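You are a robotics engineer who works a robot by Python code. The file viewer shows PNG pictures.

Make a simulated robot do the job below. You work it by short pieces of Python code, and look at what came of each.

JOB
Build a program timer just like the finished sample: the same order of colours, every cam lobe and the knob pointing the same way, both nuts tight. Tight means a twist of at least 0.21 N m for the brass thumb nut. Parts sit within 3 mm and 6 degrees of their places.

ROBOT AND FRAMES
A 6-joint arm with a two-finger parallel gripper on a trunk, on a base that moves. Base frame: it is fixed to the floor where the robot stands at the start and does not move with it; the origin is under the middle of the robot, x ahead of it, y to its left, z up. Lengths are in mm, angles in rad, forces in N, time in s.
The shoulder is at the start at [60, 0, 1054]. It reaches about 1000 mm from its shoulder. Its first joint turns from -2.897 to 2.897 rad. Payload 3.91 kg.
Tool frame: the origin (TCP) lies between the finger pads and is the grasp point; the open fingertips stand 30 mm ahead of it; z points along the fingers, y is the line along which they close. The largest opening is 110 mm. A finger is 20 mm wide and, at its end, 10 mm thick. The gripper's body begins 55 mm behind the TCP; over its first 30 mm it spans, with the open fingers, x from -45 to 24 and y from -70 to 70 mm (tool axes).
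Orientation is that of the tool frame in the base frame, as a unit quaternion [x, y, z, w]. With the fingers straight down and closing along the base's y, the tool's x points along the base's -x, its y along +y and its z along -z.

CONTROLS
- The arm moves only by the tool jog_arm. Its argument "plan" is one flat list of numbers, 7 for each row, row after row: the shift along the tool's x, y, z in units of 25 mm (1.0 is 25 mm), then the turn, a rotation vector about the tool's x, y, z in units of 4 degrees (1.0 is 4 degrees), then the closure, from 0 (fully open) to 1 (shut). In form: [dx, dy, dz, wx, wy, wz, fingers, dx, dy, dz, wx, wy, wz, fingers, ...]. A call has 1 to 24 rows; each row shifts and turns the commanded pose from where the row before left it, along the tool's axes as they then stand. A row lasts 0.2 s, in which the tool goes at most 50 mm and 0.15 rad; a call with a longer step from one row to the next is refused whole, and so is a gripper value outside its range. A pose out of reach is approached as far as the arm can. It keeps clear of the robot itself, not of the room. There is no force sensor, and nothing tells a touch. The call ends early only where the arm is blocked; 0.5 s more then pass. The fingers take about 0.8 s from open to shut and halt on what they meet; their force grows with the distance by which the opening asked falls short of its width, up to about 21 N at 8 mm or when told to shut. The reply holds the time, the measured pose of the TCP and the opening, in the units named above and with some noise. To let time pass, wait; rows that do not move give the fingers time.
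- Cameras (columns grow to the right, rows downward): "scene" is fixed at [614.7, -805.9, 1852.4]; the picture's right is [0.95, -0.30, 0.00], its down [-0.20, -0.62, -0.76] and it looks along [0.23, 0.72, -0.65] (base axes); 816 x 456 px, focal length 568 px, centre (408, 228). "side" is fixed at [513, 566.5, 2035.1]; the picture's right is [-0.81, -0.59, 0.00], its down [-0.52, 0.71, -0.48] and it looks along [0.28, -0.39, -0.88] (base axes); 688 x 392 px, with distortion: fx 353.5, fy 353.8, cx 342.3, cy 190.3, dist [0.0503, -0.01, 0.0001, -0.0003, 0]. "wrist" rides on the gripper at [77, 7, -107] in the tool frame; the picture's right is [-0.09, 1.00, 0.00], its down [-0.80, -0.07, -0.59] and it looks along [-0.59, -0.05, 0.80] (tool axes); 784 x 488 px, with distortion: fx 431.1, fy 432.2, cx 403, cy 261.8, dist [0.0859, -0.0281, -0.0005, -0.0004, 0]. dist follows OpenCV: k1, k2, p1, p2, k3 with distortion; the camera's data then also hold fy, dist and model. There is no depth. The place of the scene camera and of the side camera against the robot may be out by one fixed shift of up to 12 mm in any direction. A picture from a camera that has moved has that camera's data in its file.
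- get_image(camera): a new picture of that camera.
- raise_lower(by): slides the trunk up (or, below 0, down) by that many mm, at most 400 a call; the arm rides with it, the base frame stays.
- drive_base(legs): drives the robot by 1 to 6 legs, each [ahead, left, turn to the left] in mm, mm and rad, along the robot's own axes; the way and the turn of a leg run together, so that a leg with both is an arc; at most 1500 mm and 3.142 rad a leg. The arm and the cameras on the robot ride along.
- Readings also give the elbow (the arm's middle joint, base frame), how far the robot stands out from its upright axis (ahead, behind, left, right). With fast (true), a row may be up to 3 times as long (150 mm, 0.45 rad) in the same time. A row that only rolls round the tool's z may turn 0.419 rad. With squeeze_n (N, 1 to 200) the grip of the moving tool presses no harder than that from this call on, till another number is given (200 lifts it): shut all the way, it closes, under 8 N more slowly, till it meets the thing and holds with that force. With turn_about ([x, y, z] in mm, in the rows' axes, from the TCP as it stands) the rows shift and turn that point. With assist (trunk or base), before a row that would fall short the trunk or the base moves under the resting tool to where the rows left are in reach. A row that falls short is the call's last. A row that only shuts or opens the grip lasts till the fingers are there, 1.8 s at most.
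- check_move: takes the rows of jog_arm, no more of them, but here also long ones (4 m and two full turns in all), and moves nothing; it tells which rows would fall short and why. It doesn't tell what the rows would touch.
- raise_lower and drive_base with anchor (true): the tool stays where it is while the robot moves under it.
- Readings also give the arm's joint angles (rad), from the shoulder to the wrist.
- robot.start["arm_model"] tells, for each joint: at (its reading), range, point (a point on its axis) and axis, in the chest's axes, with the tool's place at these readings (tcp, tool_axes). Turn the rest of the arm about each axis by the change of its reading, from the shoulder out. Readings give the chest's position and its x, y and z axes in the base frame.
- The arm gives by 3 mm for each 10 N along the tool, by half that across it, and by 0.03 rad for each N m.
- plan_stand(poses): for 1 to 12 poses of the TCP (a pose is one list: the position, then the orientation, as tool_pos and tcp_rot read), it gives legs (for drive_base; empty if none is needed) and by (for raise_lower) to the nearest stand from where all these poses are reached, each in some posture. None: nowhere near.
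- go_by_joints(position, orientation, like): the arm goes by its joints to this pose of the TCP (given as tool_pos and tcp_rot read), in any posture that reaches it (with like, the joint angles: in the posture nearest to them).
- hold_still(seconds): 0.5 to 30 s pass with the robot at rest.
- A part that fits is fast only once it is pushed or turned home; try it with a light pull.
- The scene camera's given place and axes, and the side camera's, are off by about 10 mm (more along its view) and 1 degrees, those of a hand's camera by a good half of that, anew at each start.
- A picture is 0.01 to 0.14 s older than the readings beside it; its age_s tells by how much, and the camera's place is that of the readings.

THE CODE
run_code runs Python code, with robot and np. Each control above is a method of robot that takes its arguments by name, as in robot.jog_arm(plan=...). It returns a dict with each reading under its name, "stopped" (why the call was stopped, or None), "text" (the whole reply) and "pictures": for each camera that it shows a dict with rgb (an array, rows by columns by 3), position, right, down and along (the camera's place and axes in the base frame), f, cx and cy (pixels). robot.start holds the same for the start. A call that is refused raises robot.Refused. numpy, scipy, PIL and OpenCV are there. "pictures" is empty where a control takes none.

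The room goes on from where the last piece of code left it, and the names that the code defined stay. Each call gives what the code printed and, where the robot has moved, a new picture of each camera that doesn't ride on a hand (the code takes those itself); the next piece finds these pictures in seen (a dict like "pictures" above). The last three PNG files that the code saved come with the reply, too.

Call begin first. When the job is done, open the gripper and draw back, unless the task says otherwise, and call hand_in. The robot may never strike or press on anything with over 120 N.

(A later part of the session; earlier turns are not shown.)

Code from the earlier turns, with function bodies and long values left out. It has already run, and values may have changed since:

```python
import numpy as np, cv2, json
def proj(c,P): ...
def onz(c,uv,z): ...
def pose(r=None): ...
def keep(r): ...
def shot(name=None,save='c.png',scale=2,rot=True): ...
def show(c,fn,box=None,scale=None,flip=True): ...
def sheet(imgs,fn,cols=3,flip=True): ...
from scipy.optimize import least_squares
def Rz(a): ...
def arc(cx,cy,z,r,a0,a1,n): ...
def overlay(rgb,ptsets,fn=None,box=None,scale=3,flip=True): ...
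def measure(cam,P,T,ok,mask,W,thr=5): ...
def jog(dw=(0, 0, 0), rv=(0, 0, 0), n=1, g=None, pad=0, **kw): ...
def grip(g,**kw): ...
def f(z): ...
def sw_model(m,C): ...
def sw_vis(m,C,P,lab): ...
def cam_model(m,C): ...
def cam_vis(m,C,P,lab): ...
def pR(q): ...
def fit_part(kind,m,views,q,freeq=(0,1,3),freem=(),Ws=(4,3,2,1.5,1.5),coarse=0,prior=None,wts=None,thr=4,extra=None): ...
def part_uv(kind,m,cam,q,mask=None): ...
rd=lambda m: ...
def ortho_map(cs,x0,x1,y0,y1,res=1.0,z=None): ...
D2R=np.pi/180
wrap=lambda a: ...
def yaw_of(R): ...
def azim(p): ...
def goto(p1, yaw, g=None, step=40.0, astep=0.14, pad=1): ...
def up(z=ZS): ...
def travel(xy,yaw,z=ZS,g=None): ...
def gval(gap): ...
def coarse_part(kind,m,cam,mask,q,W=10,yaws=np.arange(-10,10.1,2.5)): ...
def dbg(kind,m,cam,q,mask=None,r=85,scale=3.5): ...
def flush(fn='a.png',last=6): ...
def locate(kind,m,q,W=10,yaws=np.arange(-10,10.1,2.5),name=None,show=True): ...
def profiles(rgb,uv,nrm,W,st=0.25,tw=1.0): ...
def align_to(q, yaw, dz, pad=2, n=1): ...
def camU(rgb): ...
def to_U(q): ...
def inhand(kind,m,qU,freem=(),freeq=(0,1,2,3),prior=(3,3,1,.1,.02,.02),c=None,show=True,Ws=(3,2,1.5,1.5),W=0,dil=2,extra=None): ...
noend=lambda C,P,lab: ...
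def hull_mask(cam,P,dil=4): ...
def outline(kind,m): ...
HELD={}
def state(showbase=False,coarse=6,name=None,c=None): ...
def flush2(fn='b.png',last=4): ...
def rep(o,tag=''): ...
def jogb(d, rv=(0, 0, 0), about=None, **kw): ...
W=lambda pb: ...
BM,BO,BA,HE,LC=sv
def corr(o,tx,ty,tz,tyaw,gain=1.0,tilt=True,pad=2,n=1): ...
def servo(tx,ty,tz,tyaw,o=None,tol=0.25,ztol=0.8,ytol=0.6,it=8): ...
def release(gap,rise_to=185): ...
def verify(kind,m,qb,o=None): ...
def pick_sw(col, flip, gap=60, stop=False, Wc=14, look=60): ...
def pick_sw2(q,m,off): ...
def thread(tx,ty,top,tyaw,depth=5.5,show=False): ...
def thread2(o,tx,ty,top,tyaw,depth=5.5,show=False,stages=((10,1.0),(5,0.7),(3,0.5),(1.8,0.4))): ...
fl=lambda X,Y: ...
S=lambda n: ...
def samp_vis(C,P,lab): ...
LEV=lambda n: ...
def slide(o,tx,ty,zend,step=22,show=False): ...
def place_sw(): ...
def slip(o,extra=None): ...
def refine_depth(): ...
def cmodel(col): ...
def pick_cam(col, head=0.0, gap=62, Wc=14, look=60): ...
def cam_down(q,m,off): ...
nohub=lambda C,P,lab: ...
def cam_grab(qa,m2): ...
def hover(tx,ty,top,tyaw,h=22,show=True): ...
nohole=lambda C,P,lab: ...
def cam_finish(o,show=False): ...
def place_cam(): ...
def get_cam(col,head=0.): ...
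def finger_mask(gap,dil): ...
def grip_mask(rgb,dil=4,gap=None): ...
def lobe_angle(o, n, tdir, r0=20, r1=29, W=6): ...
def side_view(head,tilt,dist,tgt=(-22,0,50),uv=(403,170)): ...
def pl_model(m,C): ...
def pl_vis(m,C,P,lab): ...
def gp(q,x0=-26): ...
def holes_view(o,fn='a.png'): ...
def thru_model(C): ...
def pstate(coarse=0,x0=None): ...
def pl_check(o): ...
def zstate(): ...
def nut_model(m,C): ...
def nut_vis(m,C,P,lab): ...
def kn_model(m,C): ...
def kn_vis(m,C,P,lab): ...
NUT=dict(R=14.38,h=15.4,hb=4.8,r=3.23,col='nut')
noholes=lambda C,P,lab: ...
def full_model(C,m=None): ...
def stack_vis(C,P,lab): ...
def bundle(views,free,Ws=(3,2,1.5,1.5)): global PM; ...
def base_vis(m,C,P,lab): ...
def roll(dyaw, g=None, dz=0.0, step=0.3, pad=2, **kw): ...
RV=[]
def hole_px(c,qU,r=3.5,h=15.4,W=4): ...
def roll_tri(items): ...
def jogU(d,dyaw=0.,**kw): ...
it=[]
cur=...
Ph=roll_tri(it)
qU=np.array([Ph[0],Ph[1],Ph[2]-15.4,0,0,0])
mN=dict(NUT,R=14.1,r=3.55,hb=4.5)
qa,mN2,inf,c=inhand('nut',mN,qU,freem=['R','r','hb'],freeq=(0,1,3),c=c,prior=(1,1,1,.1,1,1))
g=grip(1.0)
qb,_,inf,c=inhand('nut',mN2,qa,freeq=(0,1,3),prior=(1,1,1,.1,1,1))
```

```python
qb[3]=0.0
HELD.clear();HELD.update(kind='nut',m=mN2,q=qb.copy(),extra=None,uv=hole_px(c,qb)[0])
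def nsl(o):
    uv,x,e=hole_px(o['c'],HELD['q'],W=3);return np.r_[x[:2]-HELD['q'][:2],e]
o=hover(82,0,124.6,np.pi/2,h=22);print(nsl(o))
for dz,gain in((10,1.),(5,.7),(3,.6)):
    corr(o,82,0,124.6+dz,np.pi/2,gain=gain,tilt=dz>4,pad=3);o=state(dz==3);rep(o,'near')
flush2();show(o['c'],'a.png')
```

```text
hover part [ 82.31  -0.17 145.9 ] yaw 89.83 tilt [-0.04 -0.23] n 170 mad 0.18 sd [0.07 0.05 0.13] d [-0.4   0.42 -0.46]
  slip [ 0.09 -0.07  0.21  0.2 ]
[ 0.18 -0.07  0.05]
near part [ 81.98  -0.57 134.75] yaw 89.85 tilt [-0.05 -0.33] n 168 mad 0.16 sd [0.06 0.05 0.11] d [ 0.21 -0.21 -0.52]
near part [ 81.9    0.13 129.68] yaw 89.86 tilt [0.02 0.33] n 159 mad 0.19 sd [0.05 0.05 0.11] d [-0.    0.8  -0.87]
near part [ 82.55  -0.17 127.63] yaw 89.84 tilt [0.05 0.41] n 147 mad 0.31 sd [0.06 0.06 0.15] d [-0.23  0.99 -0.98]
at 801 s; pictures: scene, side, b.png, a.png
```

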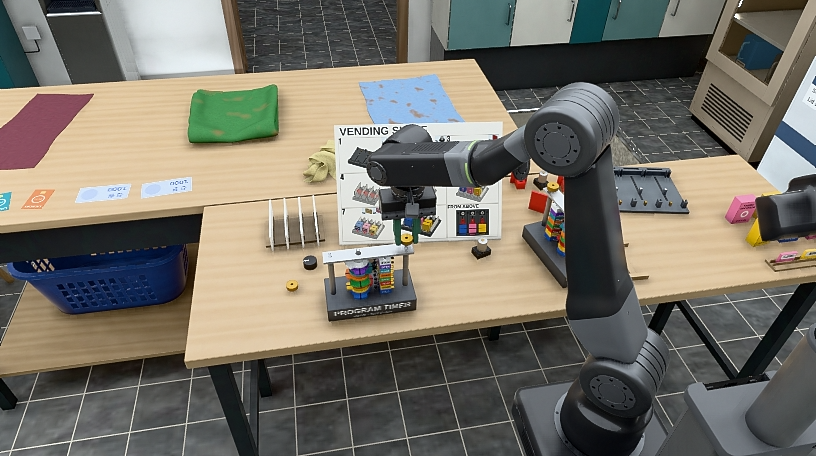

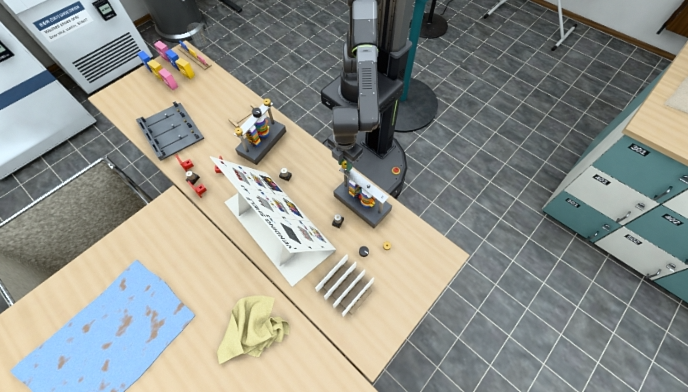

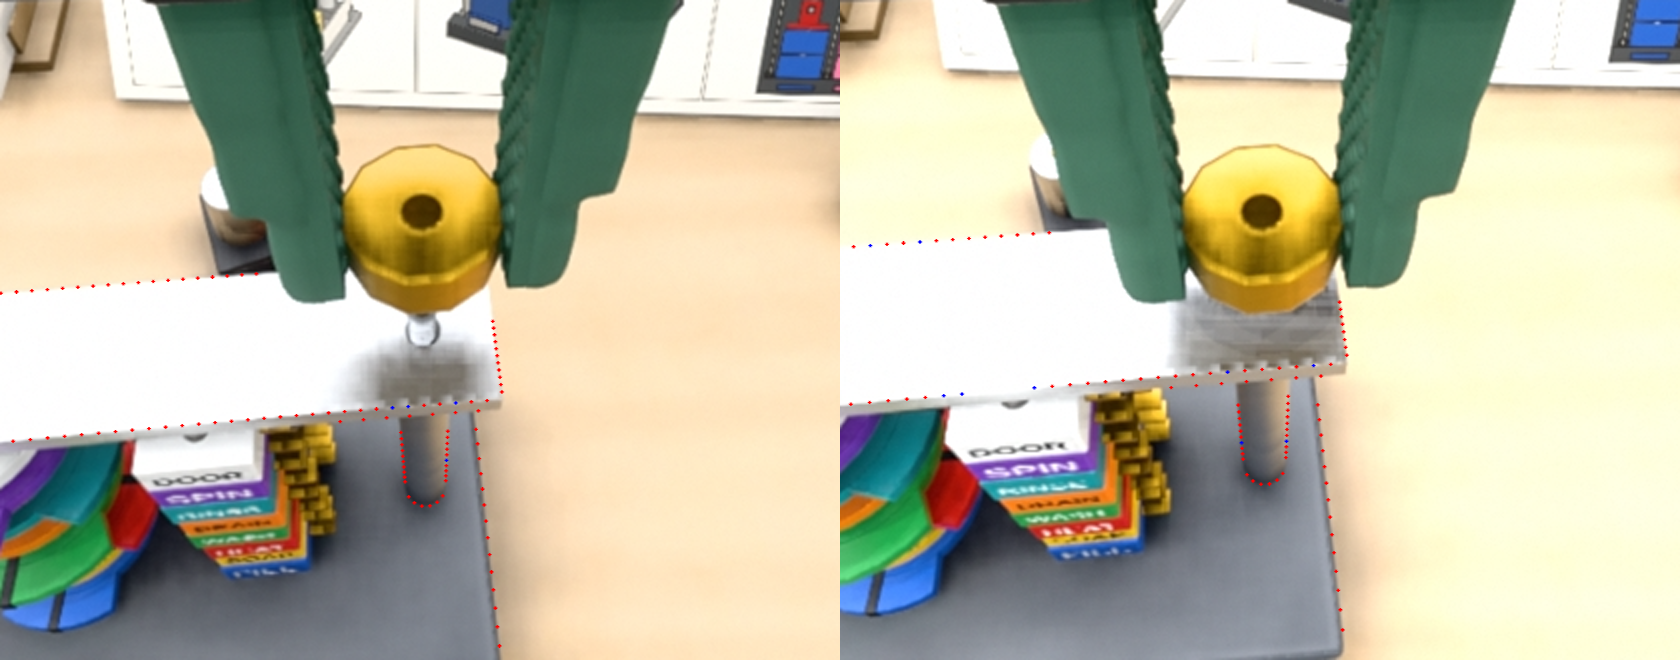

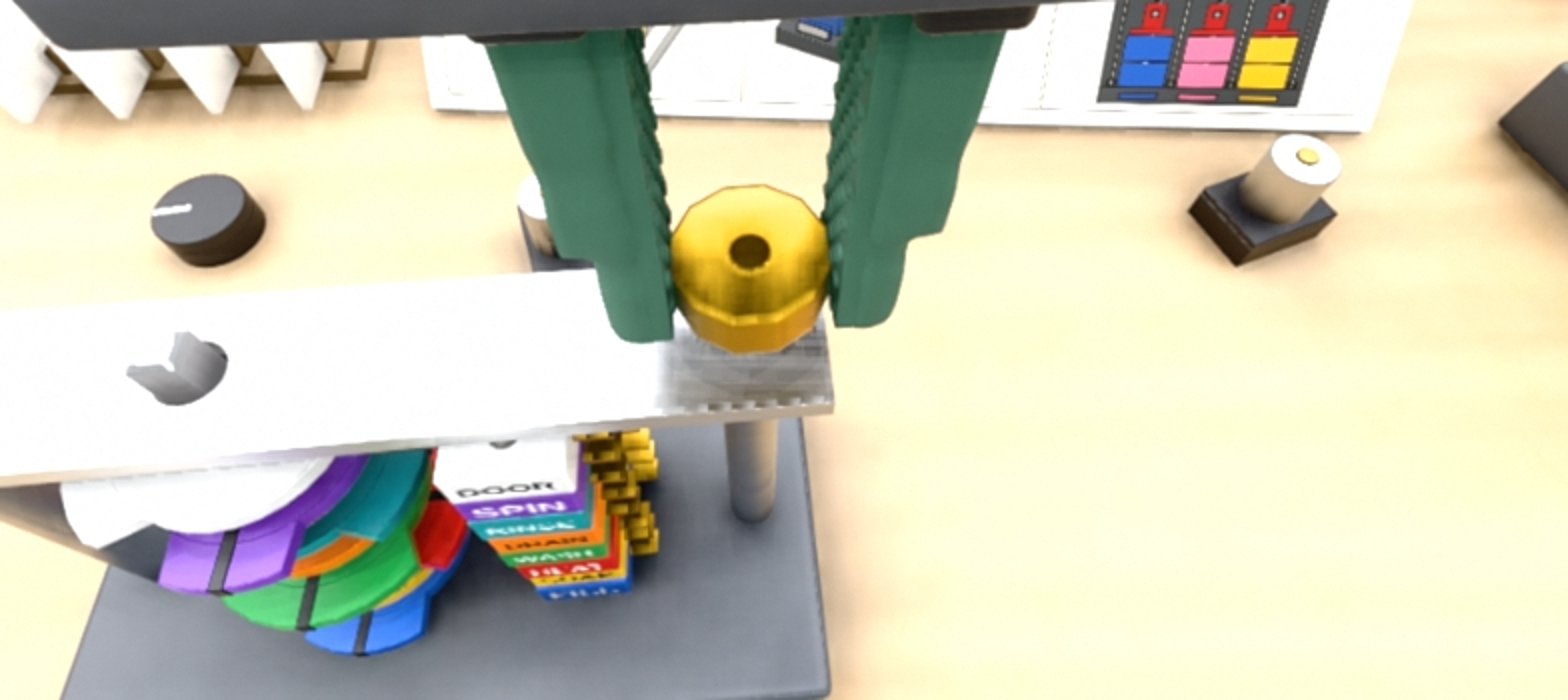

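```python
def trim(o,tx,ty,tol=0.35,it=5):
    for k in range(it):
        e=np.array([tx,ty])-o['pp'][:2]
        if abs(e).max()<tol: break
        jogb(np.r_[e*0.5,0],pad=2);o=state();rep(o,'  trim')
    return o
jogb([0,0,0],rv=[0.004,0,0],about=o['pp']-o['p'],pad=3);o=state();rep(o)
o=trim(o,82,0)
def descend(o,tx,ty,zmin,step=1.0,maxlag=1.1):
    z=o['pp'][2]
    while z>zmin:
        e=np.clip((np.array([tx,ty])-o['pp'][:2])*0.25,-.15,.15)
        jogb([e[0],e[1],-step],pad=2);z-=step;o=state();sl=nsl(o);rep(o,'  cmd %.1f lag %.2f slip %.2f %.2f'%(z,o['pp'][2]-z,sl[0],sl[1]))
        if o['pp'][2]-z>maxlag or abs(sl[0])>0.55: print('STOPPED');break
    return o,z
o,zc=descend(o,82,0,115)
```

```text
part [ 82.44  -0.35 128.04] yaw 89.84 tilt [-0.01  0.15] n 163 mad 0.18 sd [0.05 0.05 0.11] d [-0.22  0.95 -0.65]
  trim part [ 82.07   0.19 126.87] yaw 89.83 tilt [0.01 0.27] n 160 mad 0.17 sd [0.05 0.05 0.11] d [ 0.21 -0.16 -0.29]
  cmd 125.9 lag 0.10 slip 0.18 -0.07 part [ 81.7    0.54 125.97] yaw 89.83 tilt [-0.    0.22] n 159 mad 0.16 sd [0.05 0.05 0.11] d [ 0.21 -0.25 -0.21]
  cmd 124.9 lag 0.05 slip 0.18 -0.07 part [ 81.45   0.17 124.92] yaw 89.84 tilt [-0.    0.29] n 161 mad 0.19 sd [0.05 0.06 0.11] d [ 0.61 -0.29 -0.85]
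  cmd 123.9 lag 0.17 slip 0.18 -0.08 part [ 82.24   0.38 124.04] yaw 89.84 tilt [0.01 0.16] n 159 mad 0.16 sd [0.05 0.06 0.1 ] d [ 0.09 -0.07 -1.42]
  cmd 122.9 lag 0.25 slip 0.18 -0.08 part [ 82.24  -0.08 123.12] yaw 89.86 tilt [-0.    0.12] n 159 mad 0.19 sd [0.05 0.07 0.1 ] d [-0.27 -0.89 -0.36]
  cmd 121.9 lag 0.29 slip 0.17 -0.08 part [ 82.22  -0.4  122.16] yaw 89.84 tilt [-0.01  0.19] n 157 mad 0.18 sd [0.06 0.06 0.1 ] d [ 0.18 -0.05 -0.32]
  cmd 120.9 lag 0.03 slip 0.17 -0.07 part [ 82.06   0.35 120.9 ] yaw 89.85 tilt [-0.    0.32] n 157 mad 0.21 sd [0.06 0.06 0.11] d [-1.16  0.39 -0.78]
  cmd 119.9 lag 0.15 slip 0.17 -0.07 part [ 81.78  -0.08 120.02] yaw 89.88 tilt [-0.01  0.34] n 156 mad 0.18 sd [0.06 0.06 0.11] d [-0.12 -1.04 -0.66]
  cmd 118.9 lag 0.05 slip 0.17 -0.07 part [ 82.5    0.28 118.92] yaw 89.89 tilt [0.05 0.48] n 149 mad 0.22 sd [0.06 0.06 0.11] d [-0.69 -0.18  0.12]
  cmd 117.9 lag 0.26 slip 0.09 -0.06 part [ 82.25  -0.21 118.13] yaw 89.86 tilt [-0.02  0.29] n 154 mad 0.17 sd [0.06 0.06 0.11] d [ 0.28  0.28 -0.56]
  cmd 116.9 lag -0.06 slip -0.32 -0.08 part [ 81.93   0.13 116.81] yaw 89.86 tilt [0.02 0.35] n 154 mad 0.20 sd [0.06 0.06 0.11] d [ 0.26 -1.06 -0.73]
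  cmd 115.9 lag 1.09 slip -0.32 -0.08 part [ 81.92   0.05 116.96] yaw 89.89 tilt [-0.    0.05] n 155 mad 0.18 sd [0.06 0.06 0.09] d [ 0.19 -1.17 -0.51]
  cmd 114.9 lag 2.02 slip -0.32 -0.09 part [ 81.92   0.09 116.89] yaw 89.90 tilt [-0.   0.2] n 154 mad 0.19 sd [0.06 0.06 0.1 ] d [ 0.19 -1.19 -0.58]
STOPPED
at 812 s; pictures: scene, side
```

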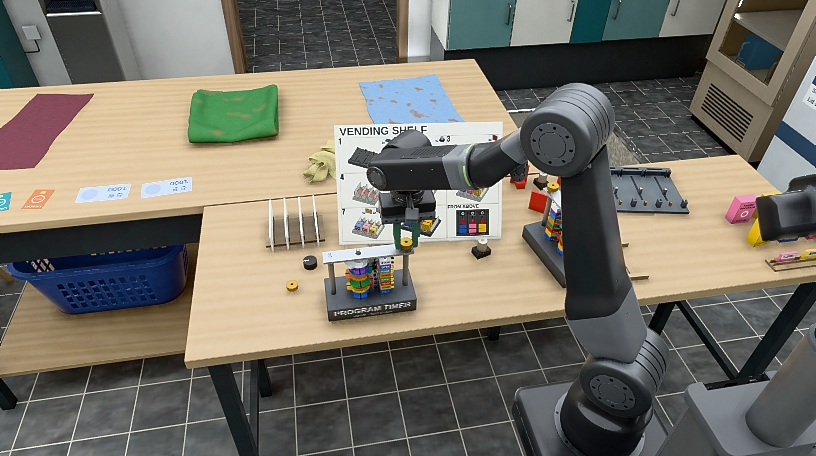

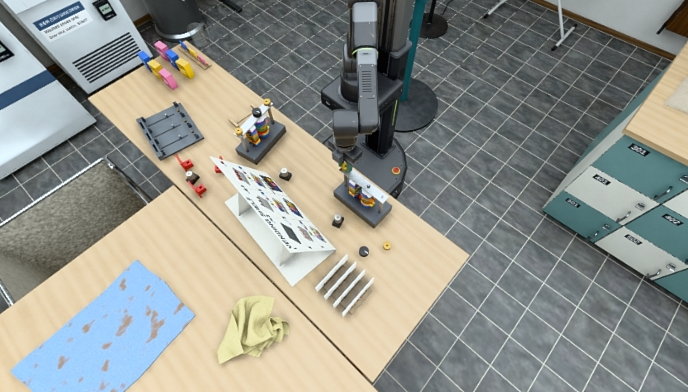

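```python
def nyaw(o,y0=0.):
    cam=camU(o['c']['rgb']);mask=grip_mask(o['c']['rgb'],2);q=HELD['q'].copy();uv,x,e=hole_px(o['c'],q,W=3);q[:2]=x[:2]
    best=None
    for a in np.arange(-15,15,5):
        q[3]=a*D2R;q2,_,inf=fit_part('nut',HELD['m'],[(cam,mask)],q,freeq=(0,1,3),Ws=(2,1.5),prior=[.15,.15,1,.2,1,1])
        sc=np.mean(np.minimum(abs(inf['res']),1))
        if best is None or sc<best[0]: best=(sc,(np.degrees(q2[3])+15)%30-15)
    return best[1],best[0]
def nrep(o,tag=''):
    sl=nsl(o);ny=nyaw(o);i=o['inf']
    print(tag,'nut',o['pp'],'toolyaw %.2f'%np.degrees(o['yaw']),'tilt',np.degrees(o['tilt']),'slip %.2f %.2f'%tuple(sl[:2]),'rel yaw %.1f (%.2f)'%ny,'n',i['n'],'mad %.2f'%i['mad'],'dyaw %.2f'%np.degrees(i['d'][5]),'d',i['d'][:3])
nrep(o)
jogb([0,0,0.7],pad=2);o=state();nrep(o,'eased')
for k in range(4):
    roll(-30*D2R,step=0.2,pad=3);o=state(k%2==1);nrep(o,'turn %d'%k)
    if abs(nyaw(o)[0])>5: break
flush2()
```

```text
nut [ 81.92   0.09 116.89] toolyaw 89.90 tilt [-0.   0.2] slip -0.32 -0.09 rel yaw -1.4 (0.28) n 154 mad 0.19 dyaw 0.15 d [ 0.19 -1.19 -0.58]
eased nut [ 81.91   0.11 116.85] toolyaw 89.89 tilt [0.02 0.23] slip -0.31 -0.09 rel yaw -1.6 (0.27) n 154 mad 0.18 dyaw 0.14 d [ 0.17 -1.17 -0.59]
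turn 0 nut [ 81.89  -0.6  117.29] toolyaw 59.76 tilt [0.26 0.09] slip 0.30 -0.09 rel yaw -5.3 (0.27) n 113 mad 0.11 dyaw 0.07 d [-0.36  0.29 -1.26]
at 814 s; pictures: scene, side
```

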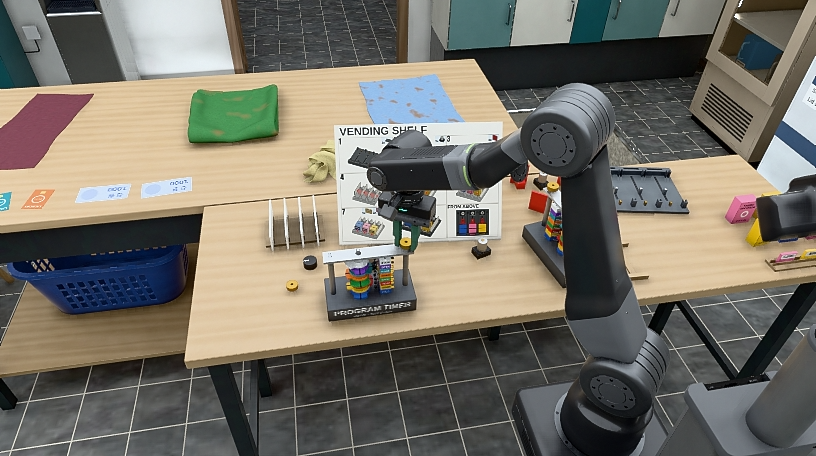

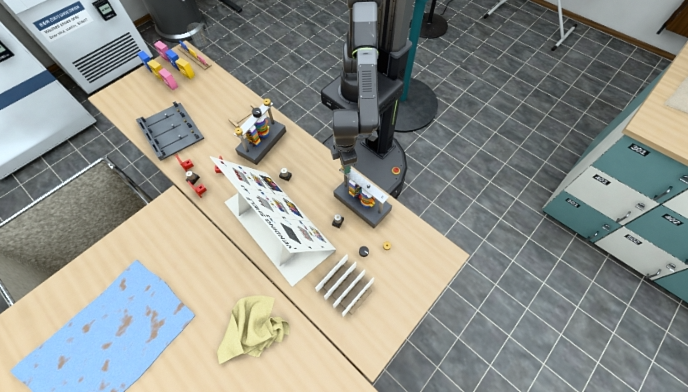

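```python
def zoom(c,box=(340,170,480,300),scale=6,pts=None):
    return overlay(c['rgb'],pts or [],box=box,scale=scale)
c=shot(save=None);cam=camU(c['rgb']);q_=HELD['q'].copy();q_[0]+=0.3
sheet([zoom(c),zoom(c,pts=[(part_uv('nut',HELD['m'],cam,q_),(255,0,0))])],'a.png',2,False)
o=state(True,c=c);nrep(o);flush2();print(robot.hold_still(seconds=0.5)['text'])
```

```text
nut [ 81.7   -0.36 116.62] toolyaw 59.67 tilt [0.08 0.15] slip 0.30 -0.08 rel yaw -5.5 (0.25) n 113 mad 0.09 dyaw -0.02 d [-0.5   0.65 -2.18]
time_s: 814.2
tool_pos: [893.7, 40.5, 1044.2]
tcp_rot: [-0.445, 0.896, -0.001, -0.001]
finger_gap: 25.3
joint angles: [-0.773, 0.56, 0.0, 1.443, 0.003, 1.138, 1.295]
elbow: [1027.9, -242.9, 1443.7]
trunk travel left (down, up): [-469.0, 71.0]
robot x, y, heading: [1135.2, -451.7, 1.439]
stands out: [509.0, 280.0, 401.0, 280.0]
chest position: [1130.7, -449.5, 1054.4]
chest axes: [[0.1268, 0.9919, -0.0004], [-0.9919, 0.1268, -0.001], [-0.0009, 0.0006, 1.0]]
at 814 s; pictures: scene, side, a.png, b.png
```

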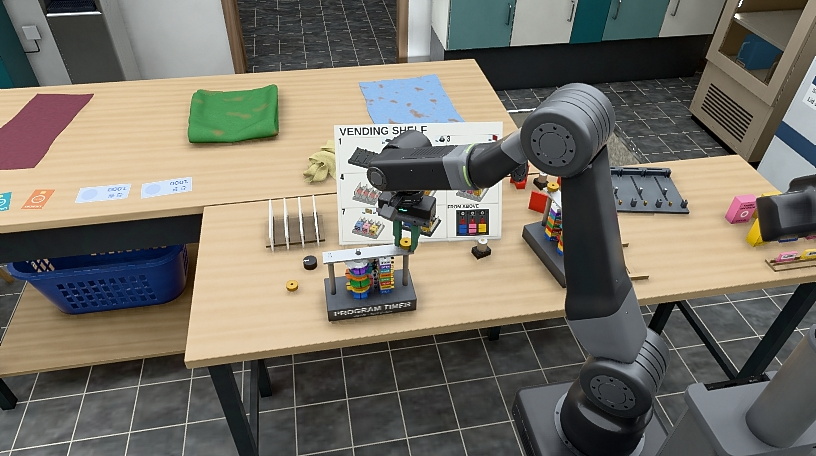

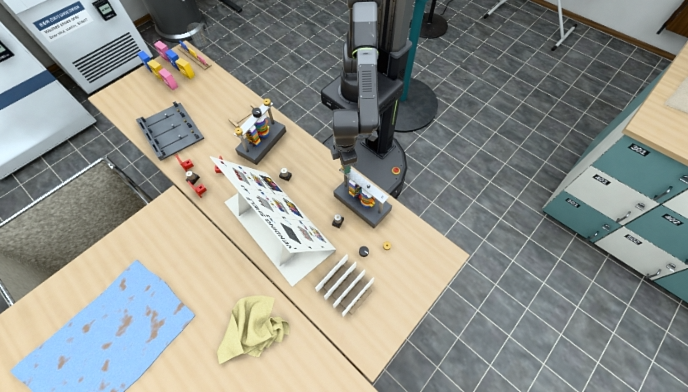

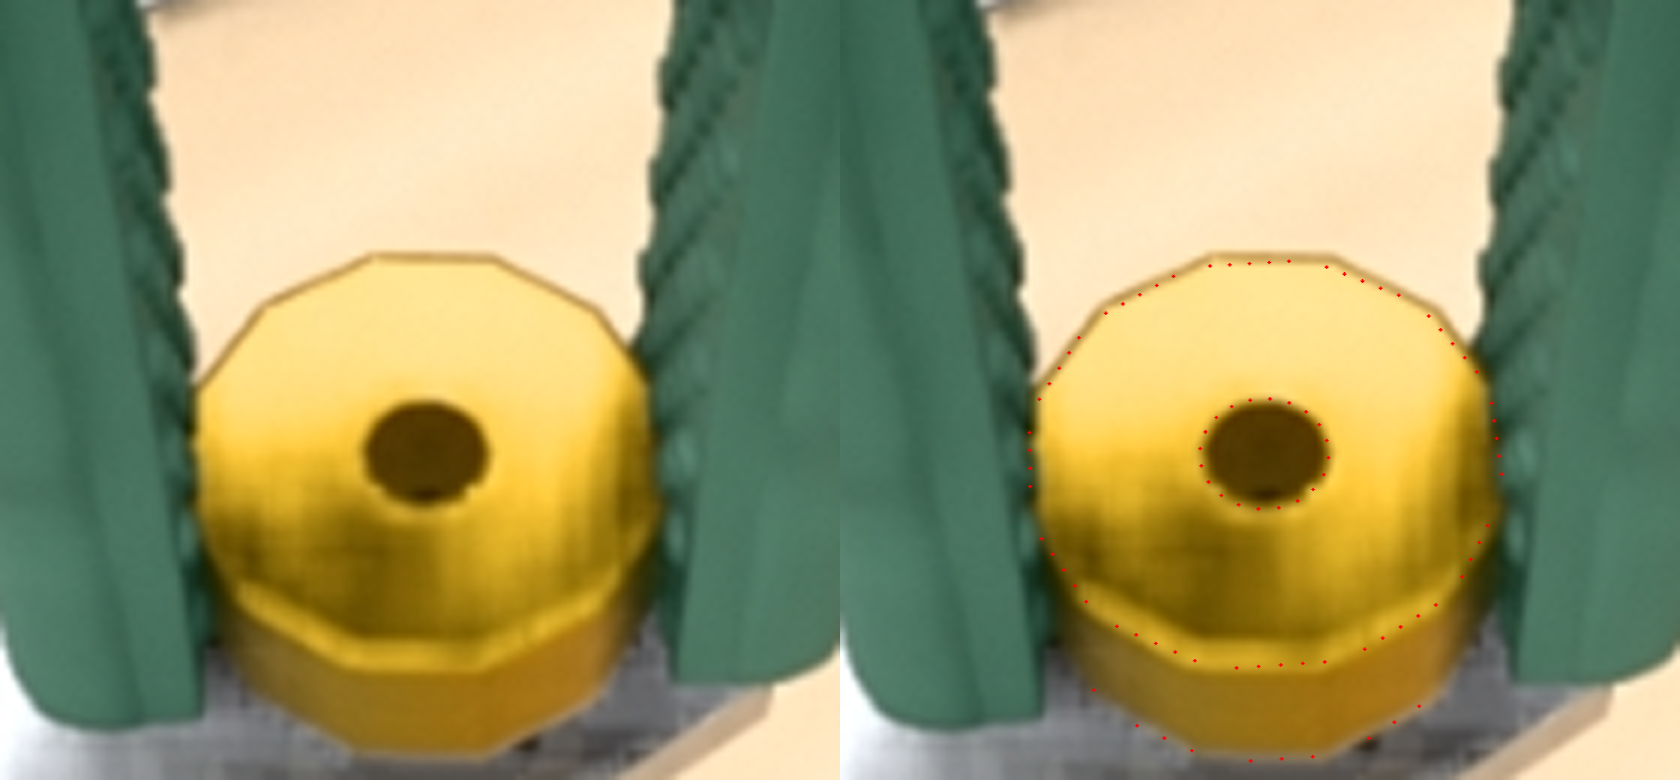

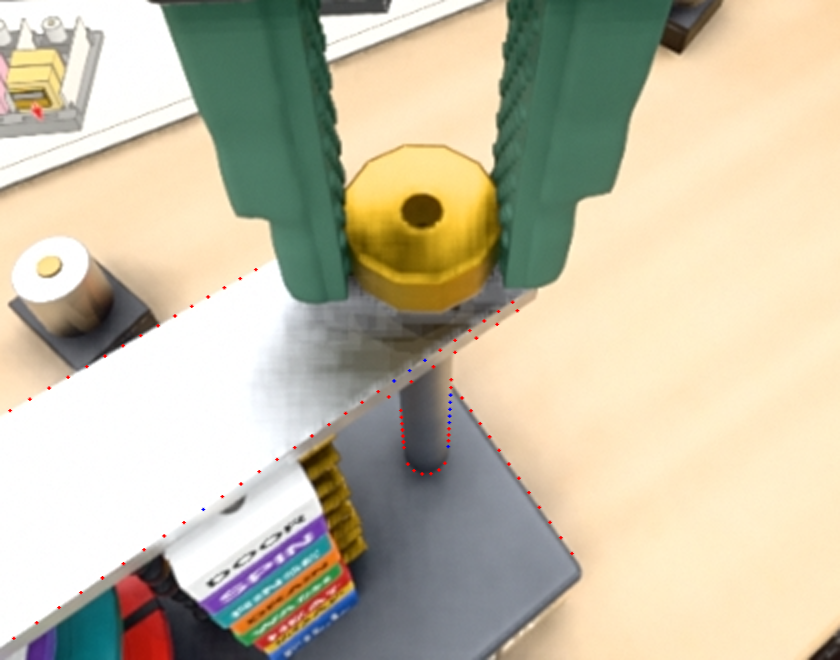

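```python
for k in range(6):
    roll(-5*D2R,step=0.2,pad=3);o=state();nrep(o,'turn %d'%k);print('    gap',robot.hold_still(seconds=0.5)['finger_gap'])
```

```text
turn 0 nut [ 81.79  -0.44 116.94] toolyaw 54.86 tilt [0.14 0.17] slip 0.31 -0.09 rel yaw -5.7 (0.26) n 97 mad 0.13 dyaw -0.00 d [-0.36  0.42 -1.79]
    gap 25.3
turn 1 nut [ 81.41  -0.63 117.58] toolyaw 49.70 tilt [0.   0.17] slip 0.31 -0.10 rel yaw -5.1 (0.24) n 83 mad 0.11 dyaw 0.06 d [-0.77  0.26 -1.03]
    gap 25.3
turn 2 nut [ 81.41  -0.6  117.47] toolyaw 45.02 tilt [0.22 0.12] slip 0.29 -0.10 rel yaw -5.0 (0.24) n 71 mad 0.14 dyaw -0.01 d [-0.63  0.19 -1.3 ]
    gap 25.3
turn 3 nut [ 81.48  -0.37 116.85] toolyaw 39.80 tilt [0.11 0.23] slip 0.29 -0.10 rel yaw -5.2 (0.26) n 71 mad 0.10 dyaw -0.05 d [-0.6   0.6  -1.93]
    gap 25.3
turn 4 nut [ 81.34  -0.51 117.54] toolyaw 34.74 tilt [0.12 0.14] slip 0.28 -0.12 rel yaw -6.1 (0.26) n 34 mad 0.06 dyaw 0.01 d [-0.74  0.36 -1.25]
    gap 25.3
turn 5 nut [ 81.32  -0.25 117.32] toolyaw 29.97 tilt [0.08 0.28] slip 0.28 -0.12 rel yaw -6.0 (0.26) n 31 mad 0.09 dyaw 0.04 d [-0.66  0.61 -1.5 ]
    gap 25.3
at 823 s; pictures: scene, side
```

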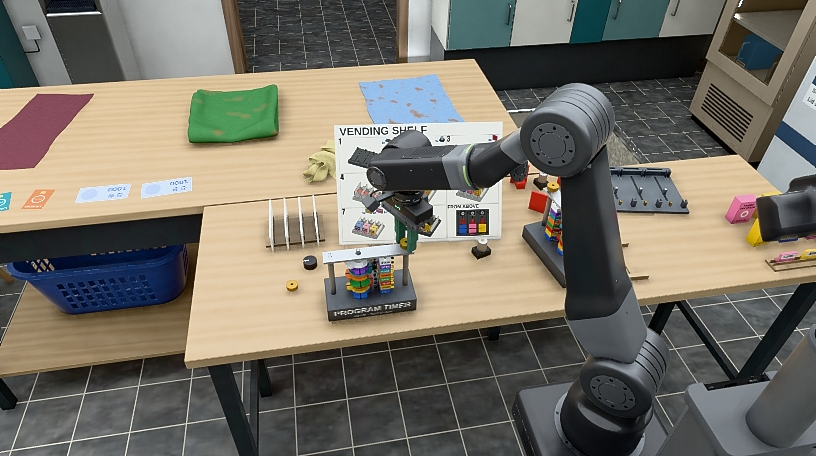

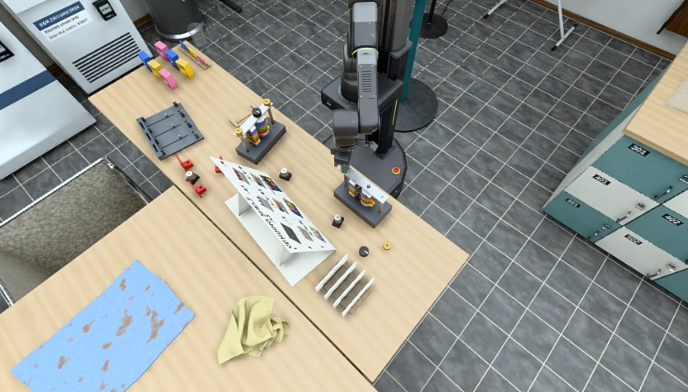

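```python
def quick(tag=''):
    c=shot(save=None);o=dict(c=c);sl=nsl(o);ny=nyaw(o);p,R=pose()
    print(tag,'head %.1f'%np.degrees(wrap(yaw_of(R)-BA)),'tcp_b',Rz(BA).T@(p-BO),'slip %.2f %.2f'%tuple(sl[:2]),'rel yaw %.1f (%.2f)'%ny)
    return ny[0],sl,c
r0_=quick()[0]
for k in range(3):
    roll(-20*D2R,step=0.2,pad=3);r_,sl,c=quick('turn')
    if abs((r_-r0_+15)%30-15)>4: print('slipping');break
print('gap',grip(gval(44)));keep(robot.hold_still(seconds=0.5))
hd=np.degrees(wrap(yaw_of(pose()[1])-BA));roll((90-hd)*D2R,pad=4)
o=state(True);nrep(o,'front, open');flush2()
def nut_z(o,x0):
    # height of the nut's top from where its hole's ray meets the stud's axis
    uv,x,e=hole_px(o['c'],HELD['q'],W=8);cam=o['cam'];a=onz(cam,uv,125.);b=onz(cam,uv,135.)
    d=(b-a);t=-((a[:2]-[x0,0])@d[:2])/(d[:2]@d[:2]);P=a+t*d;return P,x,e
print(nut_z(o,82))
```

```text
head 29.9 tcp_b [ 82.35  -0.67 152.3 ] slip 0.30 -0.13 rel yaw -4.9 (0.27)
turn head 9.7 tcp_b [ 82.43  -0.56 152.2 ] slip 0.31 -0.14 rel yaw -6.0 (0.27)
turn head -10.4 tcp_b [ 82.43  -0.56 152.1 ] slip 0.31 -0.11 rel yaw -6.8 (0.24)
turn head -30.5 tcp_b [ 82.43  -0.56 152.1 ] slip 0.31 -0.13 rel yaw -6.7 (0.29)
gap 44.1
front, open nut [ 81.35   0.2  116.27] toolyaw 89.72 tilt [0.01 0.16] slip -0.18 -0.64 rel yaw -5.2 (0.31) n 154 mad 0.17 dyaw -0.03 d [-0.79  0.22  0.55]
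(array([ 81.99,   0.  , 131.76]), array([-0.42, -0.48,  3.59]), np.float64(0.06426186567875239))
at 830 s; pictures: scene, side, b.png
```

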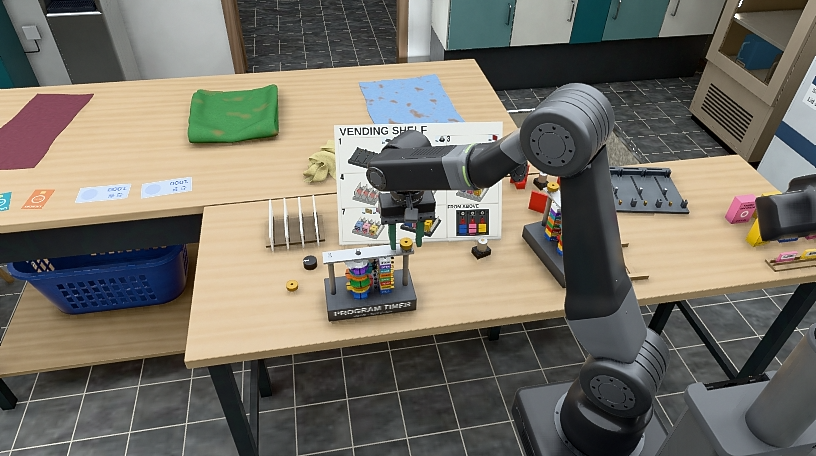

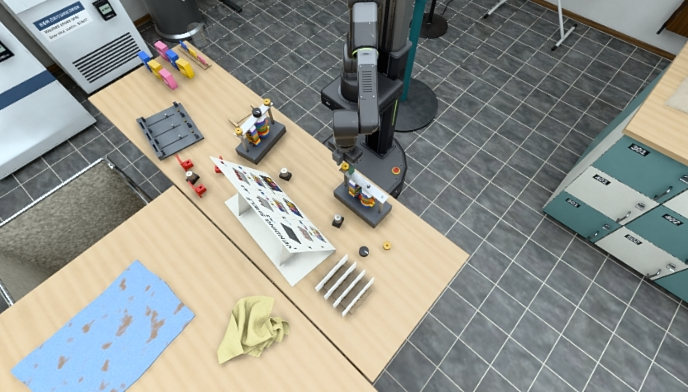

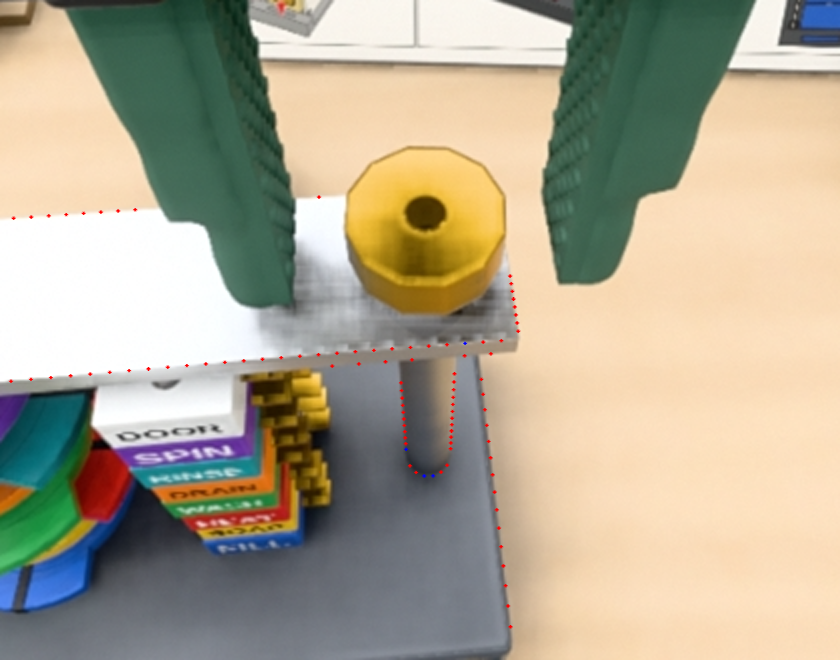

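```python
def head(): return np.degrees(azim(pose()[0])+wrap(yaw_of(pose()[1])-azim(pose()[0]))-BA)
def front(x0,tag='front',show=False):
    roll((90-head())*D2R,step=0.4,pad=4);o=state(show);P,x,e=nut_z(o,x0);ny=nyaw(o)[0]
    print(tag,'nut top',P,'tcp',o['p'],'tilt',np.degrees(o['tilt']),'nut yaw %.1f'%((np.degrees(o['yaw'])+ny+15)%30-15),'n',o['inf']['n'],'mad %.2f'%o['inf']['mad'],'dyaw %.2f'%np.degrees(o['inf']['d'][5]),'d',o['inf']['d'][:3])
    return o,P[2],ny
def centre(o,x0,ztop,dz=0.):
    tgt=np.array([x0,0,ztop+18.2+dz])
    for k in range(4):
        tip=o['p']+o['R'].apply([0,0,25]);e=np.r_[tgt[:2]-tip[:2],tgt[2]-o['p'][2]]
        if abs(e[:2]).max()<0.4 and abs(e[2])<0.5: break
        jogb(e*[.6,.6,.9],pad=3);o=state()
    print('  centred tcp',o['p']);return o
def stroke(h0,h1,pitch=1.5,st=20,lim=3.5,verbose=True):
    roll((h0-head())*D2R,step=0.4,pad=2);grip(gval(33));g=grip(1.0);r0,sl,c=quick('  gripped %.1f'%g);h=h0
    while h>h1+0.5:
        d=min(st,h-h1);roll(-d*D2R,dz=pitch*d/360,pad=3);h-=d;r,sl,c=quick('  turn')
        if abs((r-r0+15)%30-15)>lim: print('  SLIP');return False,c
    return True,c
o=centre(o,82,131.76);ny=nyaw(o)[0];h0=head()+ny+180;print(h0,np.degrees(azim(pose()[0])-BA))
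ok,c=stroke(h0,h0-300)
if ok:
    grip(gval(44));o,zt,ny=front(82)
```

```text
centred tcp [ 82.2   -0.07 149.98]
264.2057590434508 126.9033122803278
  gripped 27.1 head -95.5 tcp_b [ 81.68  -0.15 149.8 ] slip 0.74 -0.21 rel yaw 0.2 (0.25)
  turn head -115.8 tcp_b [ 81.78  -0.14 149.8 ] slip 0.78 -0.19 rel yaw 1.0 (0.30)
  turn head -135.9 tcp_b [ 81.79  -0.24 149.7 ] slip 0.78 -0.21 rel yaw 0.1 (0.29)
  turn head -155.9 tcp_b [ 81.79  -0.24 149.7 ] slip 0.81 -0.18 rel yaw -0.1 (0.22)
  turn head -175.7 tcp_b [ 81.8   -0.34 149.6 ] slip 0.81 -0.17 rel yaw -0.8 (0.24)
  turn head 164.1 tcp_b [ 81.7   -0.35 149.6 ] slip 0.80 -0.13 rel yaw -0.2 (0.24)
  turn head 144.4 tcp_b [ 81.81  -0.44 149.5 ] slip 0.76 -0.10 rel yaw 0.2 (0.25)
  turn head 124.2 tcp_b [ 81.71  -0.45 149.5 ] slip 0.72 -0.08 rel yaw 0.4 (0.35)
  turn head 104.3 tcp_b [ 81.8   -0.34 149.4 ] slip 0.72 -0.07 rel yaw -0.4 (0.28)
  turn head 84.3 tcp_b [ 81.7   -0.35 149.4 ] slip 0.71 -0.11 rel yaw -0.2 (0.28)
  turn head 64.4 tcp_b [ 81.59  -0.26 149.3 ] slip 0.68 -0.14 rel yaw -0.2 (0.30)
  turn head 44.2 tcp_b [ 81.59  -0.26 149.3 ] slip 0.65 -0.13 rel yaw 0.0 (0.26)
  turn head 24.1 tcp_b [ 82.59  -1.05 148.3 ] slip 0.65 -0.11 rel yaw 0.2 (0.28)
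  turn head 3.9 tcp_b [ 82.58  -0.95 148.3 ] slip 0.65 -0.10 rel yaw 0.3 (0.30)
  turn head -15.6 tcp_b [ 82.48  -0.96 148.2 ] slip 0.66 -0.11 rel yaw -0.4 (0.33)
  turn head -35.7 tcp_b [ 82.48  -0.96 148.2 ] slip 0.65 -0.11 rel yaw -0.3 (0.31)
front nut top [ 81.93   0.   131.02] tcp [ 82.24   0.   149.16] tilt [0.05 0.35] nut yaw -5.4 n 152 mad 0.22 dyaw 0.06 d [0.27 0.58 0.21]
at 858 s; pictures: scene, side
```

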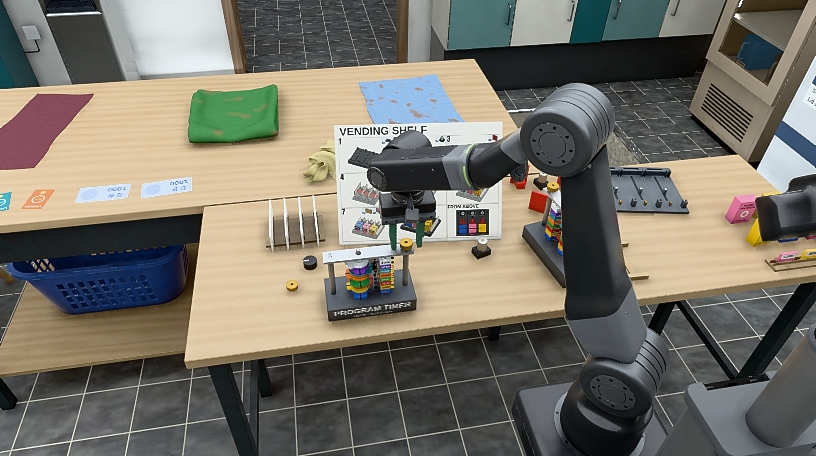

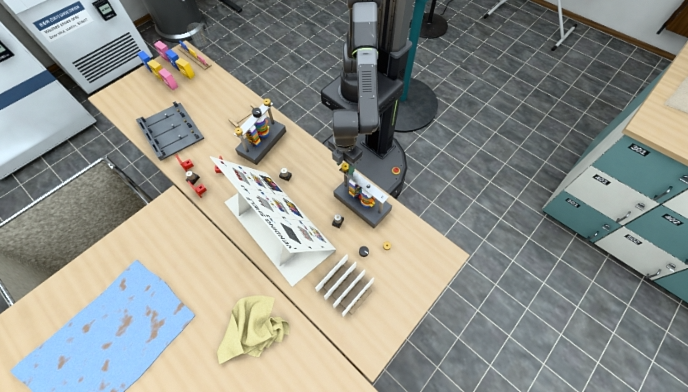

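```python
def stroke(h0,h1,pitch=1.0,st=20,lim=3.5):
    roll((h0-head())*D2R,step=0.4,pad=2);grip(gval(33));g=grip(1.0);h=h0;L=[]
    def qk():
        c=shot(save=None);o=dict(c=c);return nyaw(o)[0],nsl(o),c
    r0,sl,c=qk();L.append('gap %.1f rel %.1f slip %.1f |'%(g,r0,sl[0]));ok=True
    while h>h1+0.5:
        d=min(st,h-h1);roll(-d*D2R,dz=pitch*d/360,pad=3);h-=d;r,sl,c=qk();L.append('%.0f:%.1f'%(h,r))
        if abs((r-r0+15)%30-15)>lim: L.append('SLIP');ok=False;break
    print(' ',*L,'slip %.1f'%sl[0]);return ok,c
for i in range(2):
    o=centre(o,82,zt);ny=nyaw(o)[0];h0=head()+ny+180
    ok,c=stroke(h0,h0-300)
    if not ok: break
    grip(gval(44));o,zt,ny=front(82)
```

```text
centred tcp [ 82.24   0.   149.16]
  gap 26.1 rel -0.3 slip -0.5 | 245:6.0 SLIP slip 0.3
at 863 s; pictures: scene, side
```

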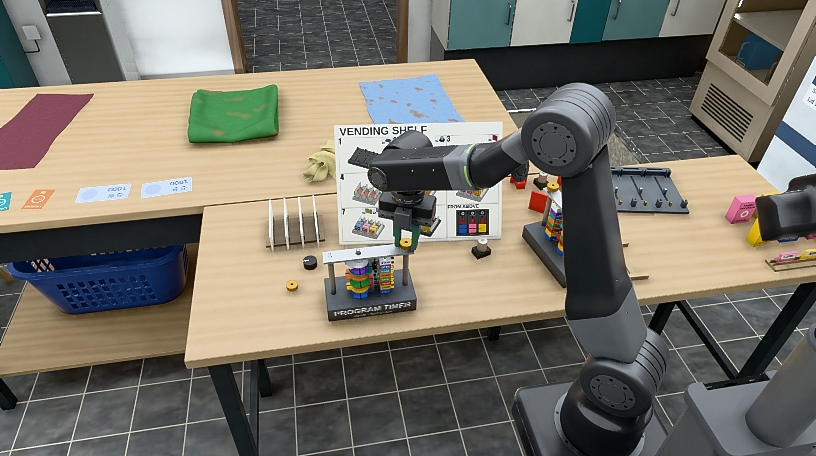

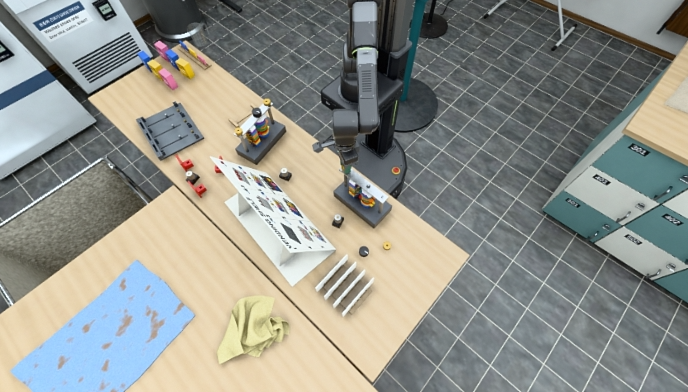

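```python
for k in range(4):
    roll(-5*D2R,step=0.2,pad=3);r,sl,c=quick('turn %d'%k);print('    gap',robot.hold_still(seconds=0.5)['finger_gap'])
sheet([zoom(c)],'a.png',1,False)
```

```text
turn 0 head -120.1 tcp_b [ 82.11  -0.4  149.1 ] slip 0.31 -0.17 rel yaw 6.0 (0.30)
    gap 25.2
turn 1 head -125.2 tcp_b [ 82.22  -0.49 149.1 ] slip 0.30 -0.20 rel yaw 5.4 (0.30)
    gap 25.2
turn 2 head -130.1 tcp_b [ 82.21  -0.39 149.  ] slip 0.34 -0.17 rel yaw 5.7 (0.30)
    gap 25.2
turn 3 head -135.3 tcp_b [ 82.22  -0.49 149.  ] slip 0.34 -0.18 rel yaw 5.3 (0.31)
    gap 25.2
at 869 s; pictures: scene, side, a.png
```

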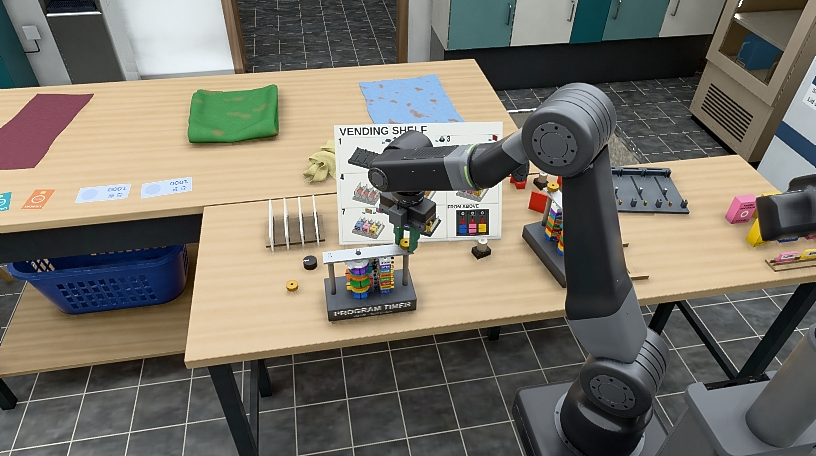

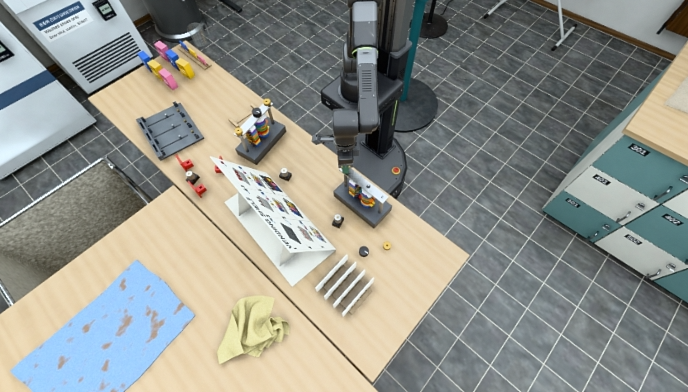

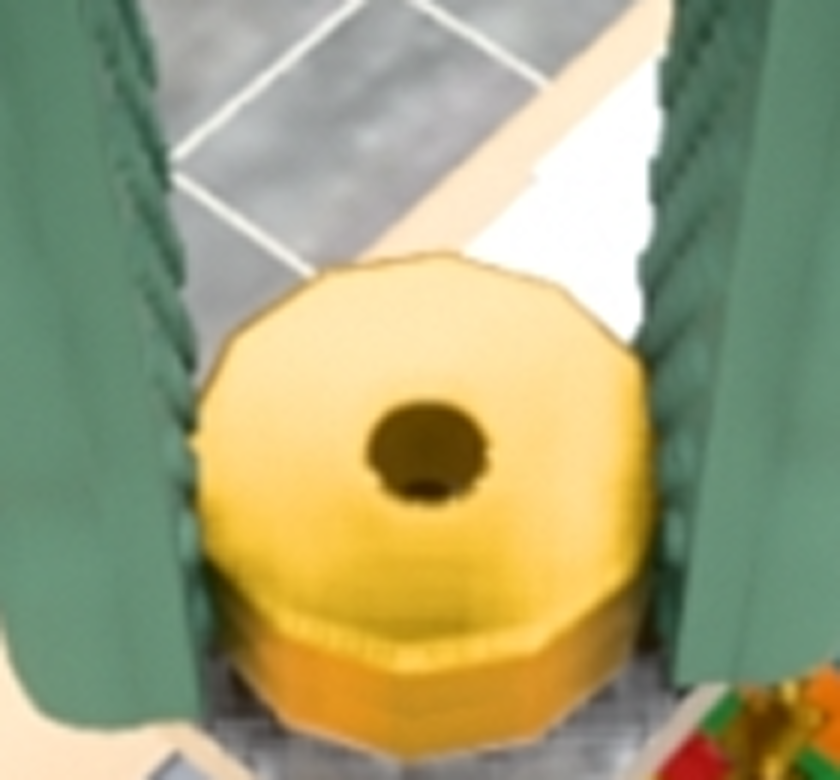

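```python
def qk():
    c=shot(save=None);o=dict(c=c);return nyaw(o)[0],nsl(o),c
def gap_now():
    return keep(robot.hold_still(seconds=0.5))
def turn(h1,pitch=1.0,st=15,lim=3.0):
    h=head();r0,sl,c=qk();L=['rel %.1f slip %.1f |'%(r0,sl[0])];ok=True;bad=0
    while h>h1+0.5:
        d=min(st if not bad else 6,h-h1);roll(-d*D2R,dz=pitch*d/360,pad=3);h-=d;r,sl,c=qk();L.append('%.0f:%.1f'%(h,r))
        bad=bad+1 if abs((r-r0+15)%30-15)>lim else 0;r0=r
        if bad>=2: L.append('SLIP');ok=False;break
    print(' ',*L,'slip %.1f'%sl[0]);return ok,c
def stroke(h0,h1,**kw):
    roll((h0-head())*D2R,step=0.4,pad=2);grip(gval(33));g=grip(1.0);print('  gap',g);return turn(h1,**kw)
ok,c=turn(-36)
if ok:
    grip(gval(44));o,zt,ny=front(82)
    o=centre(o,82,zt);ny=nyaw(o)[0];h0=head()+ny+180
    ok,c=stroke(h0,-36)
    if ok: grip(gval(44));o,zt,ny=front(82)
```

```text
rel 5.3 slip 0.4 | 210:5.5 195:4.7 180:8.2 174:7.7 159:6.0 144:9.4 138:8.7 123:6.1 108:6.8 93:8.2 78:7.2 63:9.1 48:8.7 33:8.9 18:7.6 3:7.6 -12:7.7 -27:5.6 -36:7.4 slip 0.3
front nut top [ 81.85   0.01 130.09] tcp [ 82.2   -0.22 149.6 ] tilt [ 0.07 -0.03] nut yaw 2.4 n 153 mad 0.22 dyaw -0.07 d [-0.42  0.39 -1.21]
  centred tcp [ 82.37   0.1  148.12]
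  gap 26.0
  rel -0.3 slip 0.7 | 256:-0.9 241:-1.4 226:-0.9 211:-1.8 196:-6.6 190:-2.7 SLIP slip 0.2
at 904 s; pictures: scene, side
```

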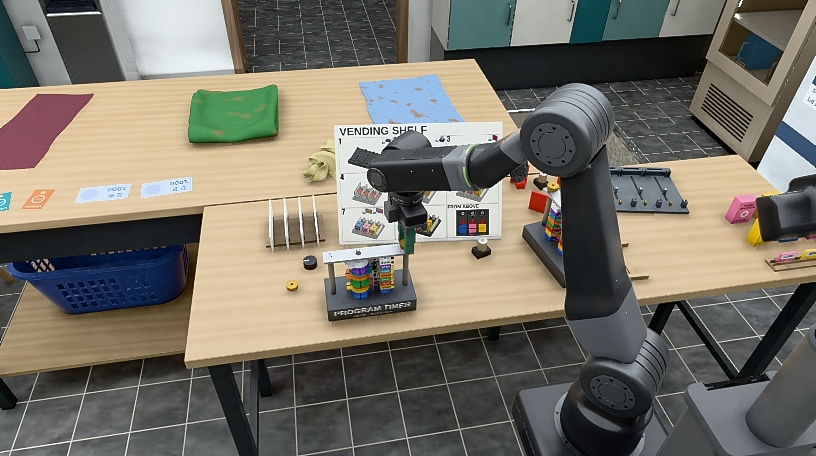

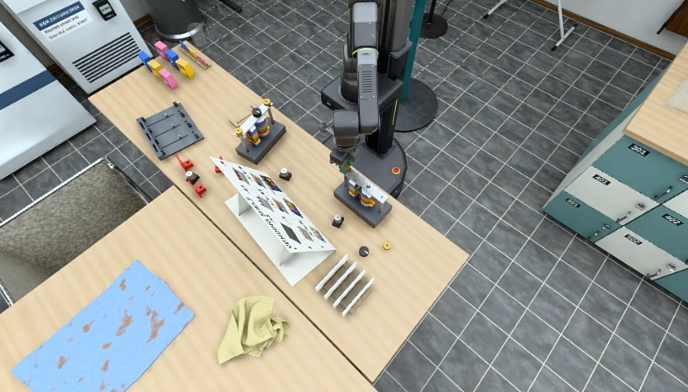

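```python
def nyaw(o,y0=0.):
    c=o['c'];cam=camU(None);uv,x,e=hole_px(c,HELD['q'],W=4);z=HELD['q'][2]+15.4
    g=np.arange(-24,18,.125);gy=np.arange(-15,15,.125);X,Y=np.meshgrid(g,gy,indexing='ij')
    U=proj(cam,np.c_[X.ravel()+x[0],Y.ravel()+x[1],np.full(X.size,z)]).astype(np.float32)
    im=cv2.remap(c['rgb'].astype(np.float32),U[:,0].reshape(X.shape),U[:,1].reshape(X.shape),cv2.INTER_CUBIC);im=cv2.GaussianBlur(im,(0,0),2.0)
    gx=np.gradient(im,axis=0);gy_=np.gradient(im,axis=1);J=((gx+1j*gy_)**2).sum(2)
    r=np.hypot(X,Y);th=np.arctan2(Y,X);w=(abs(Y)<10.5)&(((X>0)&(r>12.8)&(r<14.6))|((X<0)&(r>11.8)&(r<15.3)))
    w&=np.cos(np.angle(J)-2*th)>np.cos(2*22*D2R)
    S=(np.abs(J[w])**.5*np.exp(6j*np.angle(J[w]))).sum()
    return np.degrees(np.angle(S))/12,abs(S)/(np.abs(J[w])**.5).sum()
for k in range(5):
    r,sl,c=quick('now')
    roll(-5*D2R,step=0.2,pad=3)
print(robot.hold_still(seconds=0.5)['finger_gap'])
```

```text
now head -170.2 tcp_b [ 82.09  -0.2  147.6 ] slip 0.18 -0.11 rel yaw -4.6 (0.44)
now head -175.2 tcp_b [ 82.19  -0.19 147.6 ] slip 0.19 -0.09 rel yaw -5.2 (0.39)
now head 180.0 tcp_b [ 82.09  -0.2  147.6 ] slip 0.18 -0.08 rel yaw -5.0 (0.39)
now head 174.8 tcp_b [ 82.09  -0.2  147.6 ] slip 0.16 -0.07 rel yaw -4.9 (0.46)
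now head 170.2 tcp_b [ 82.19  -0.19 147.6 ] slip 0.16 -0.06 rel yaw -4.2 (0.36)
25.3
at 909 s; pictures: scene, side
```

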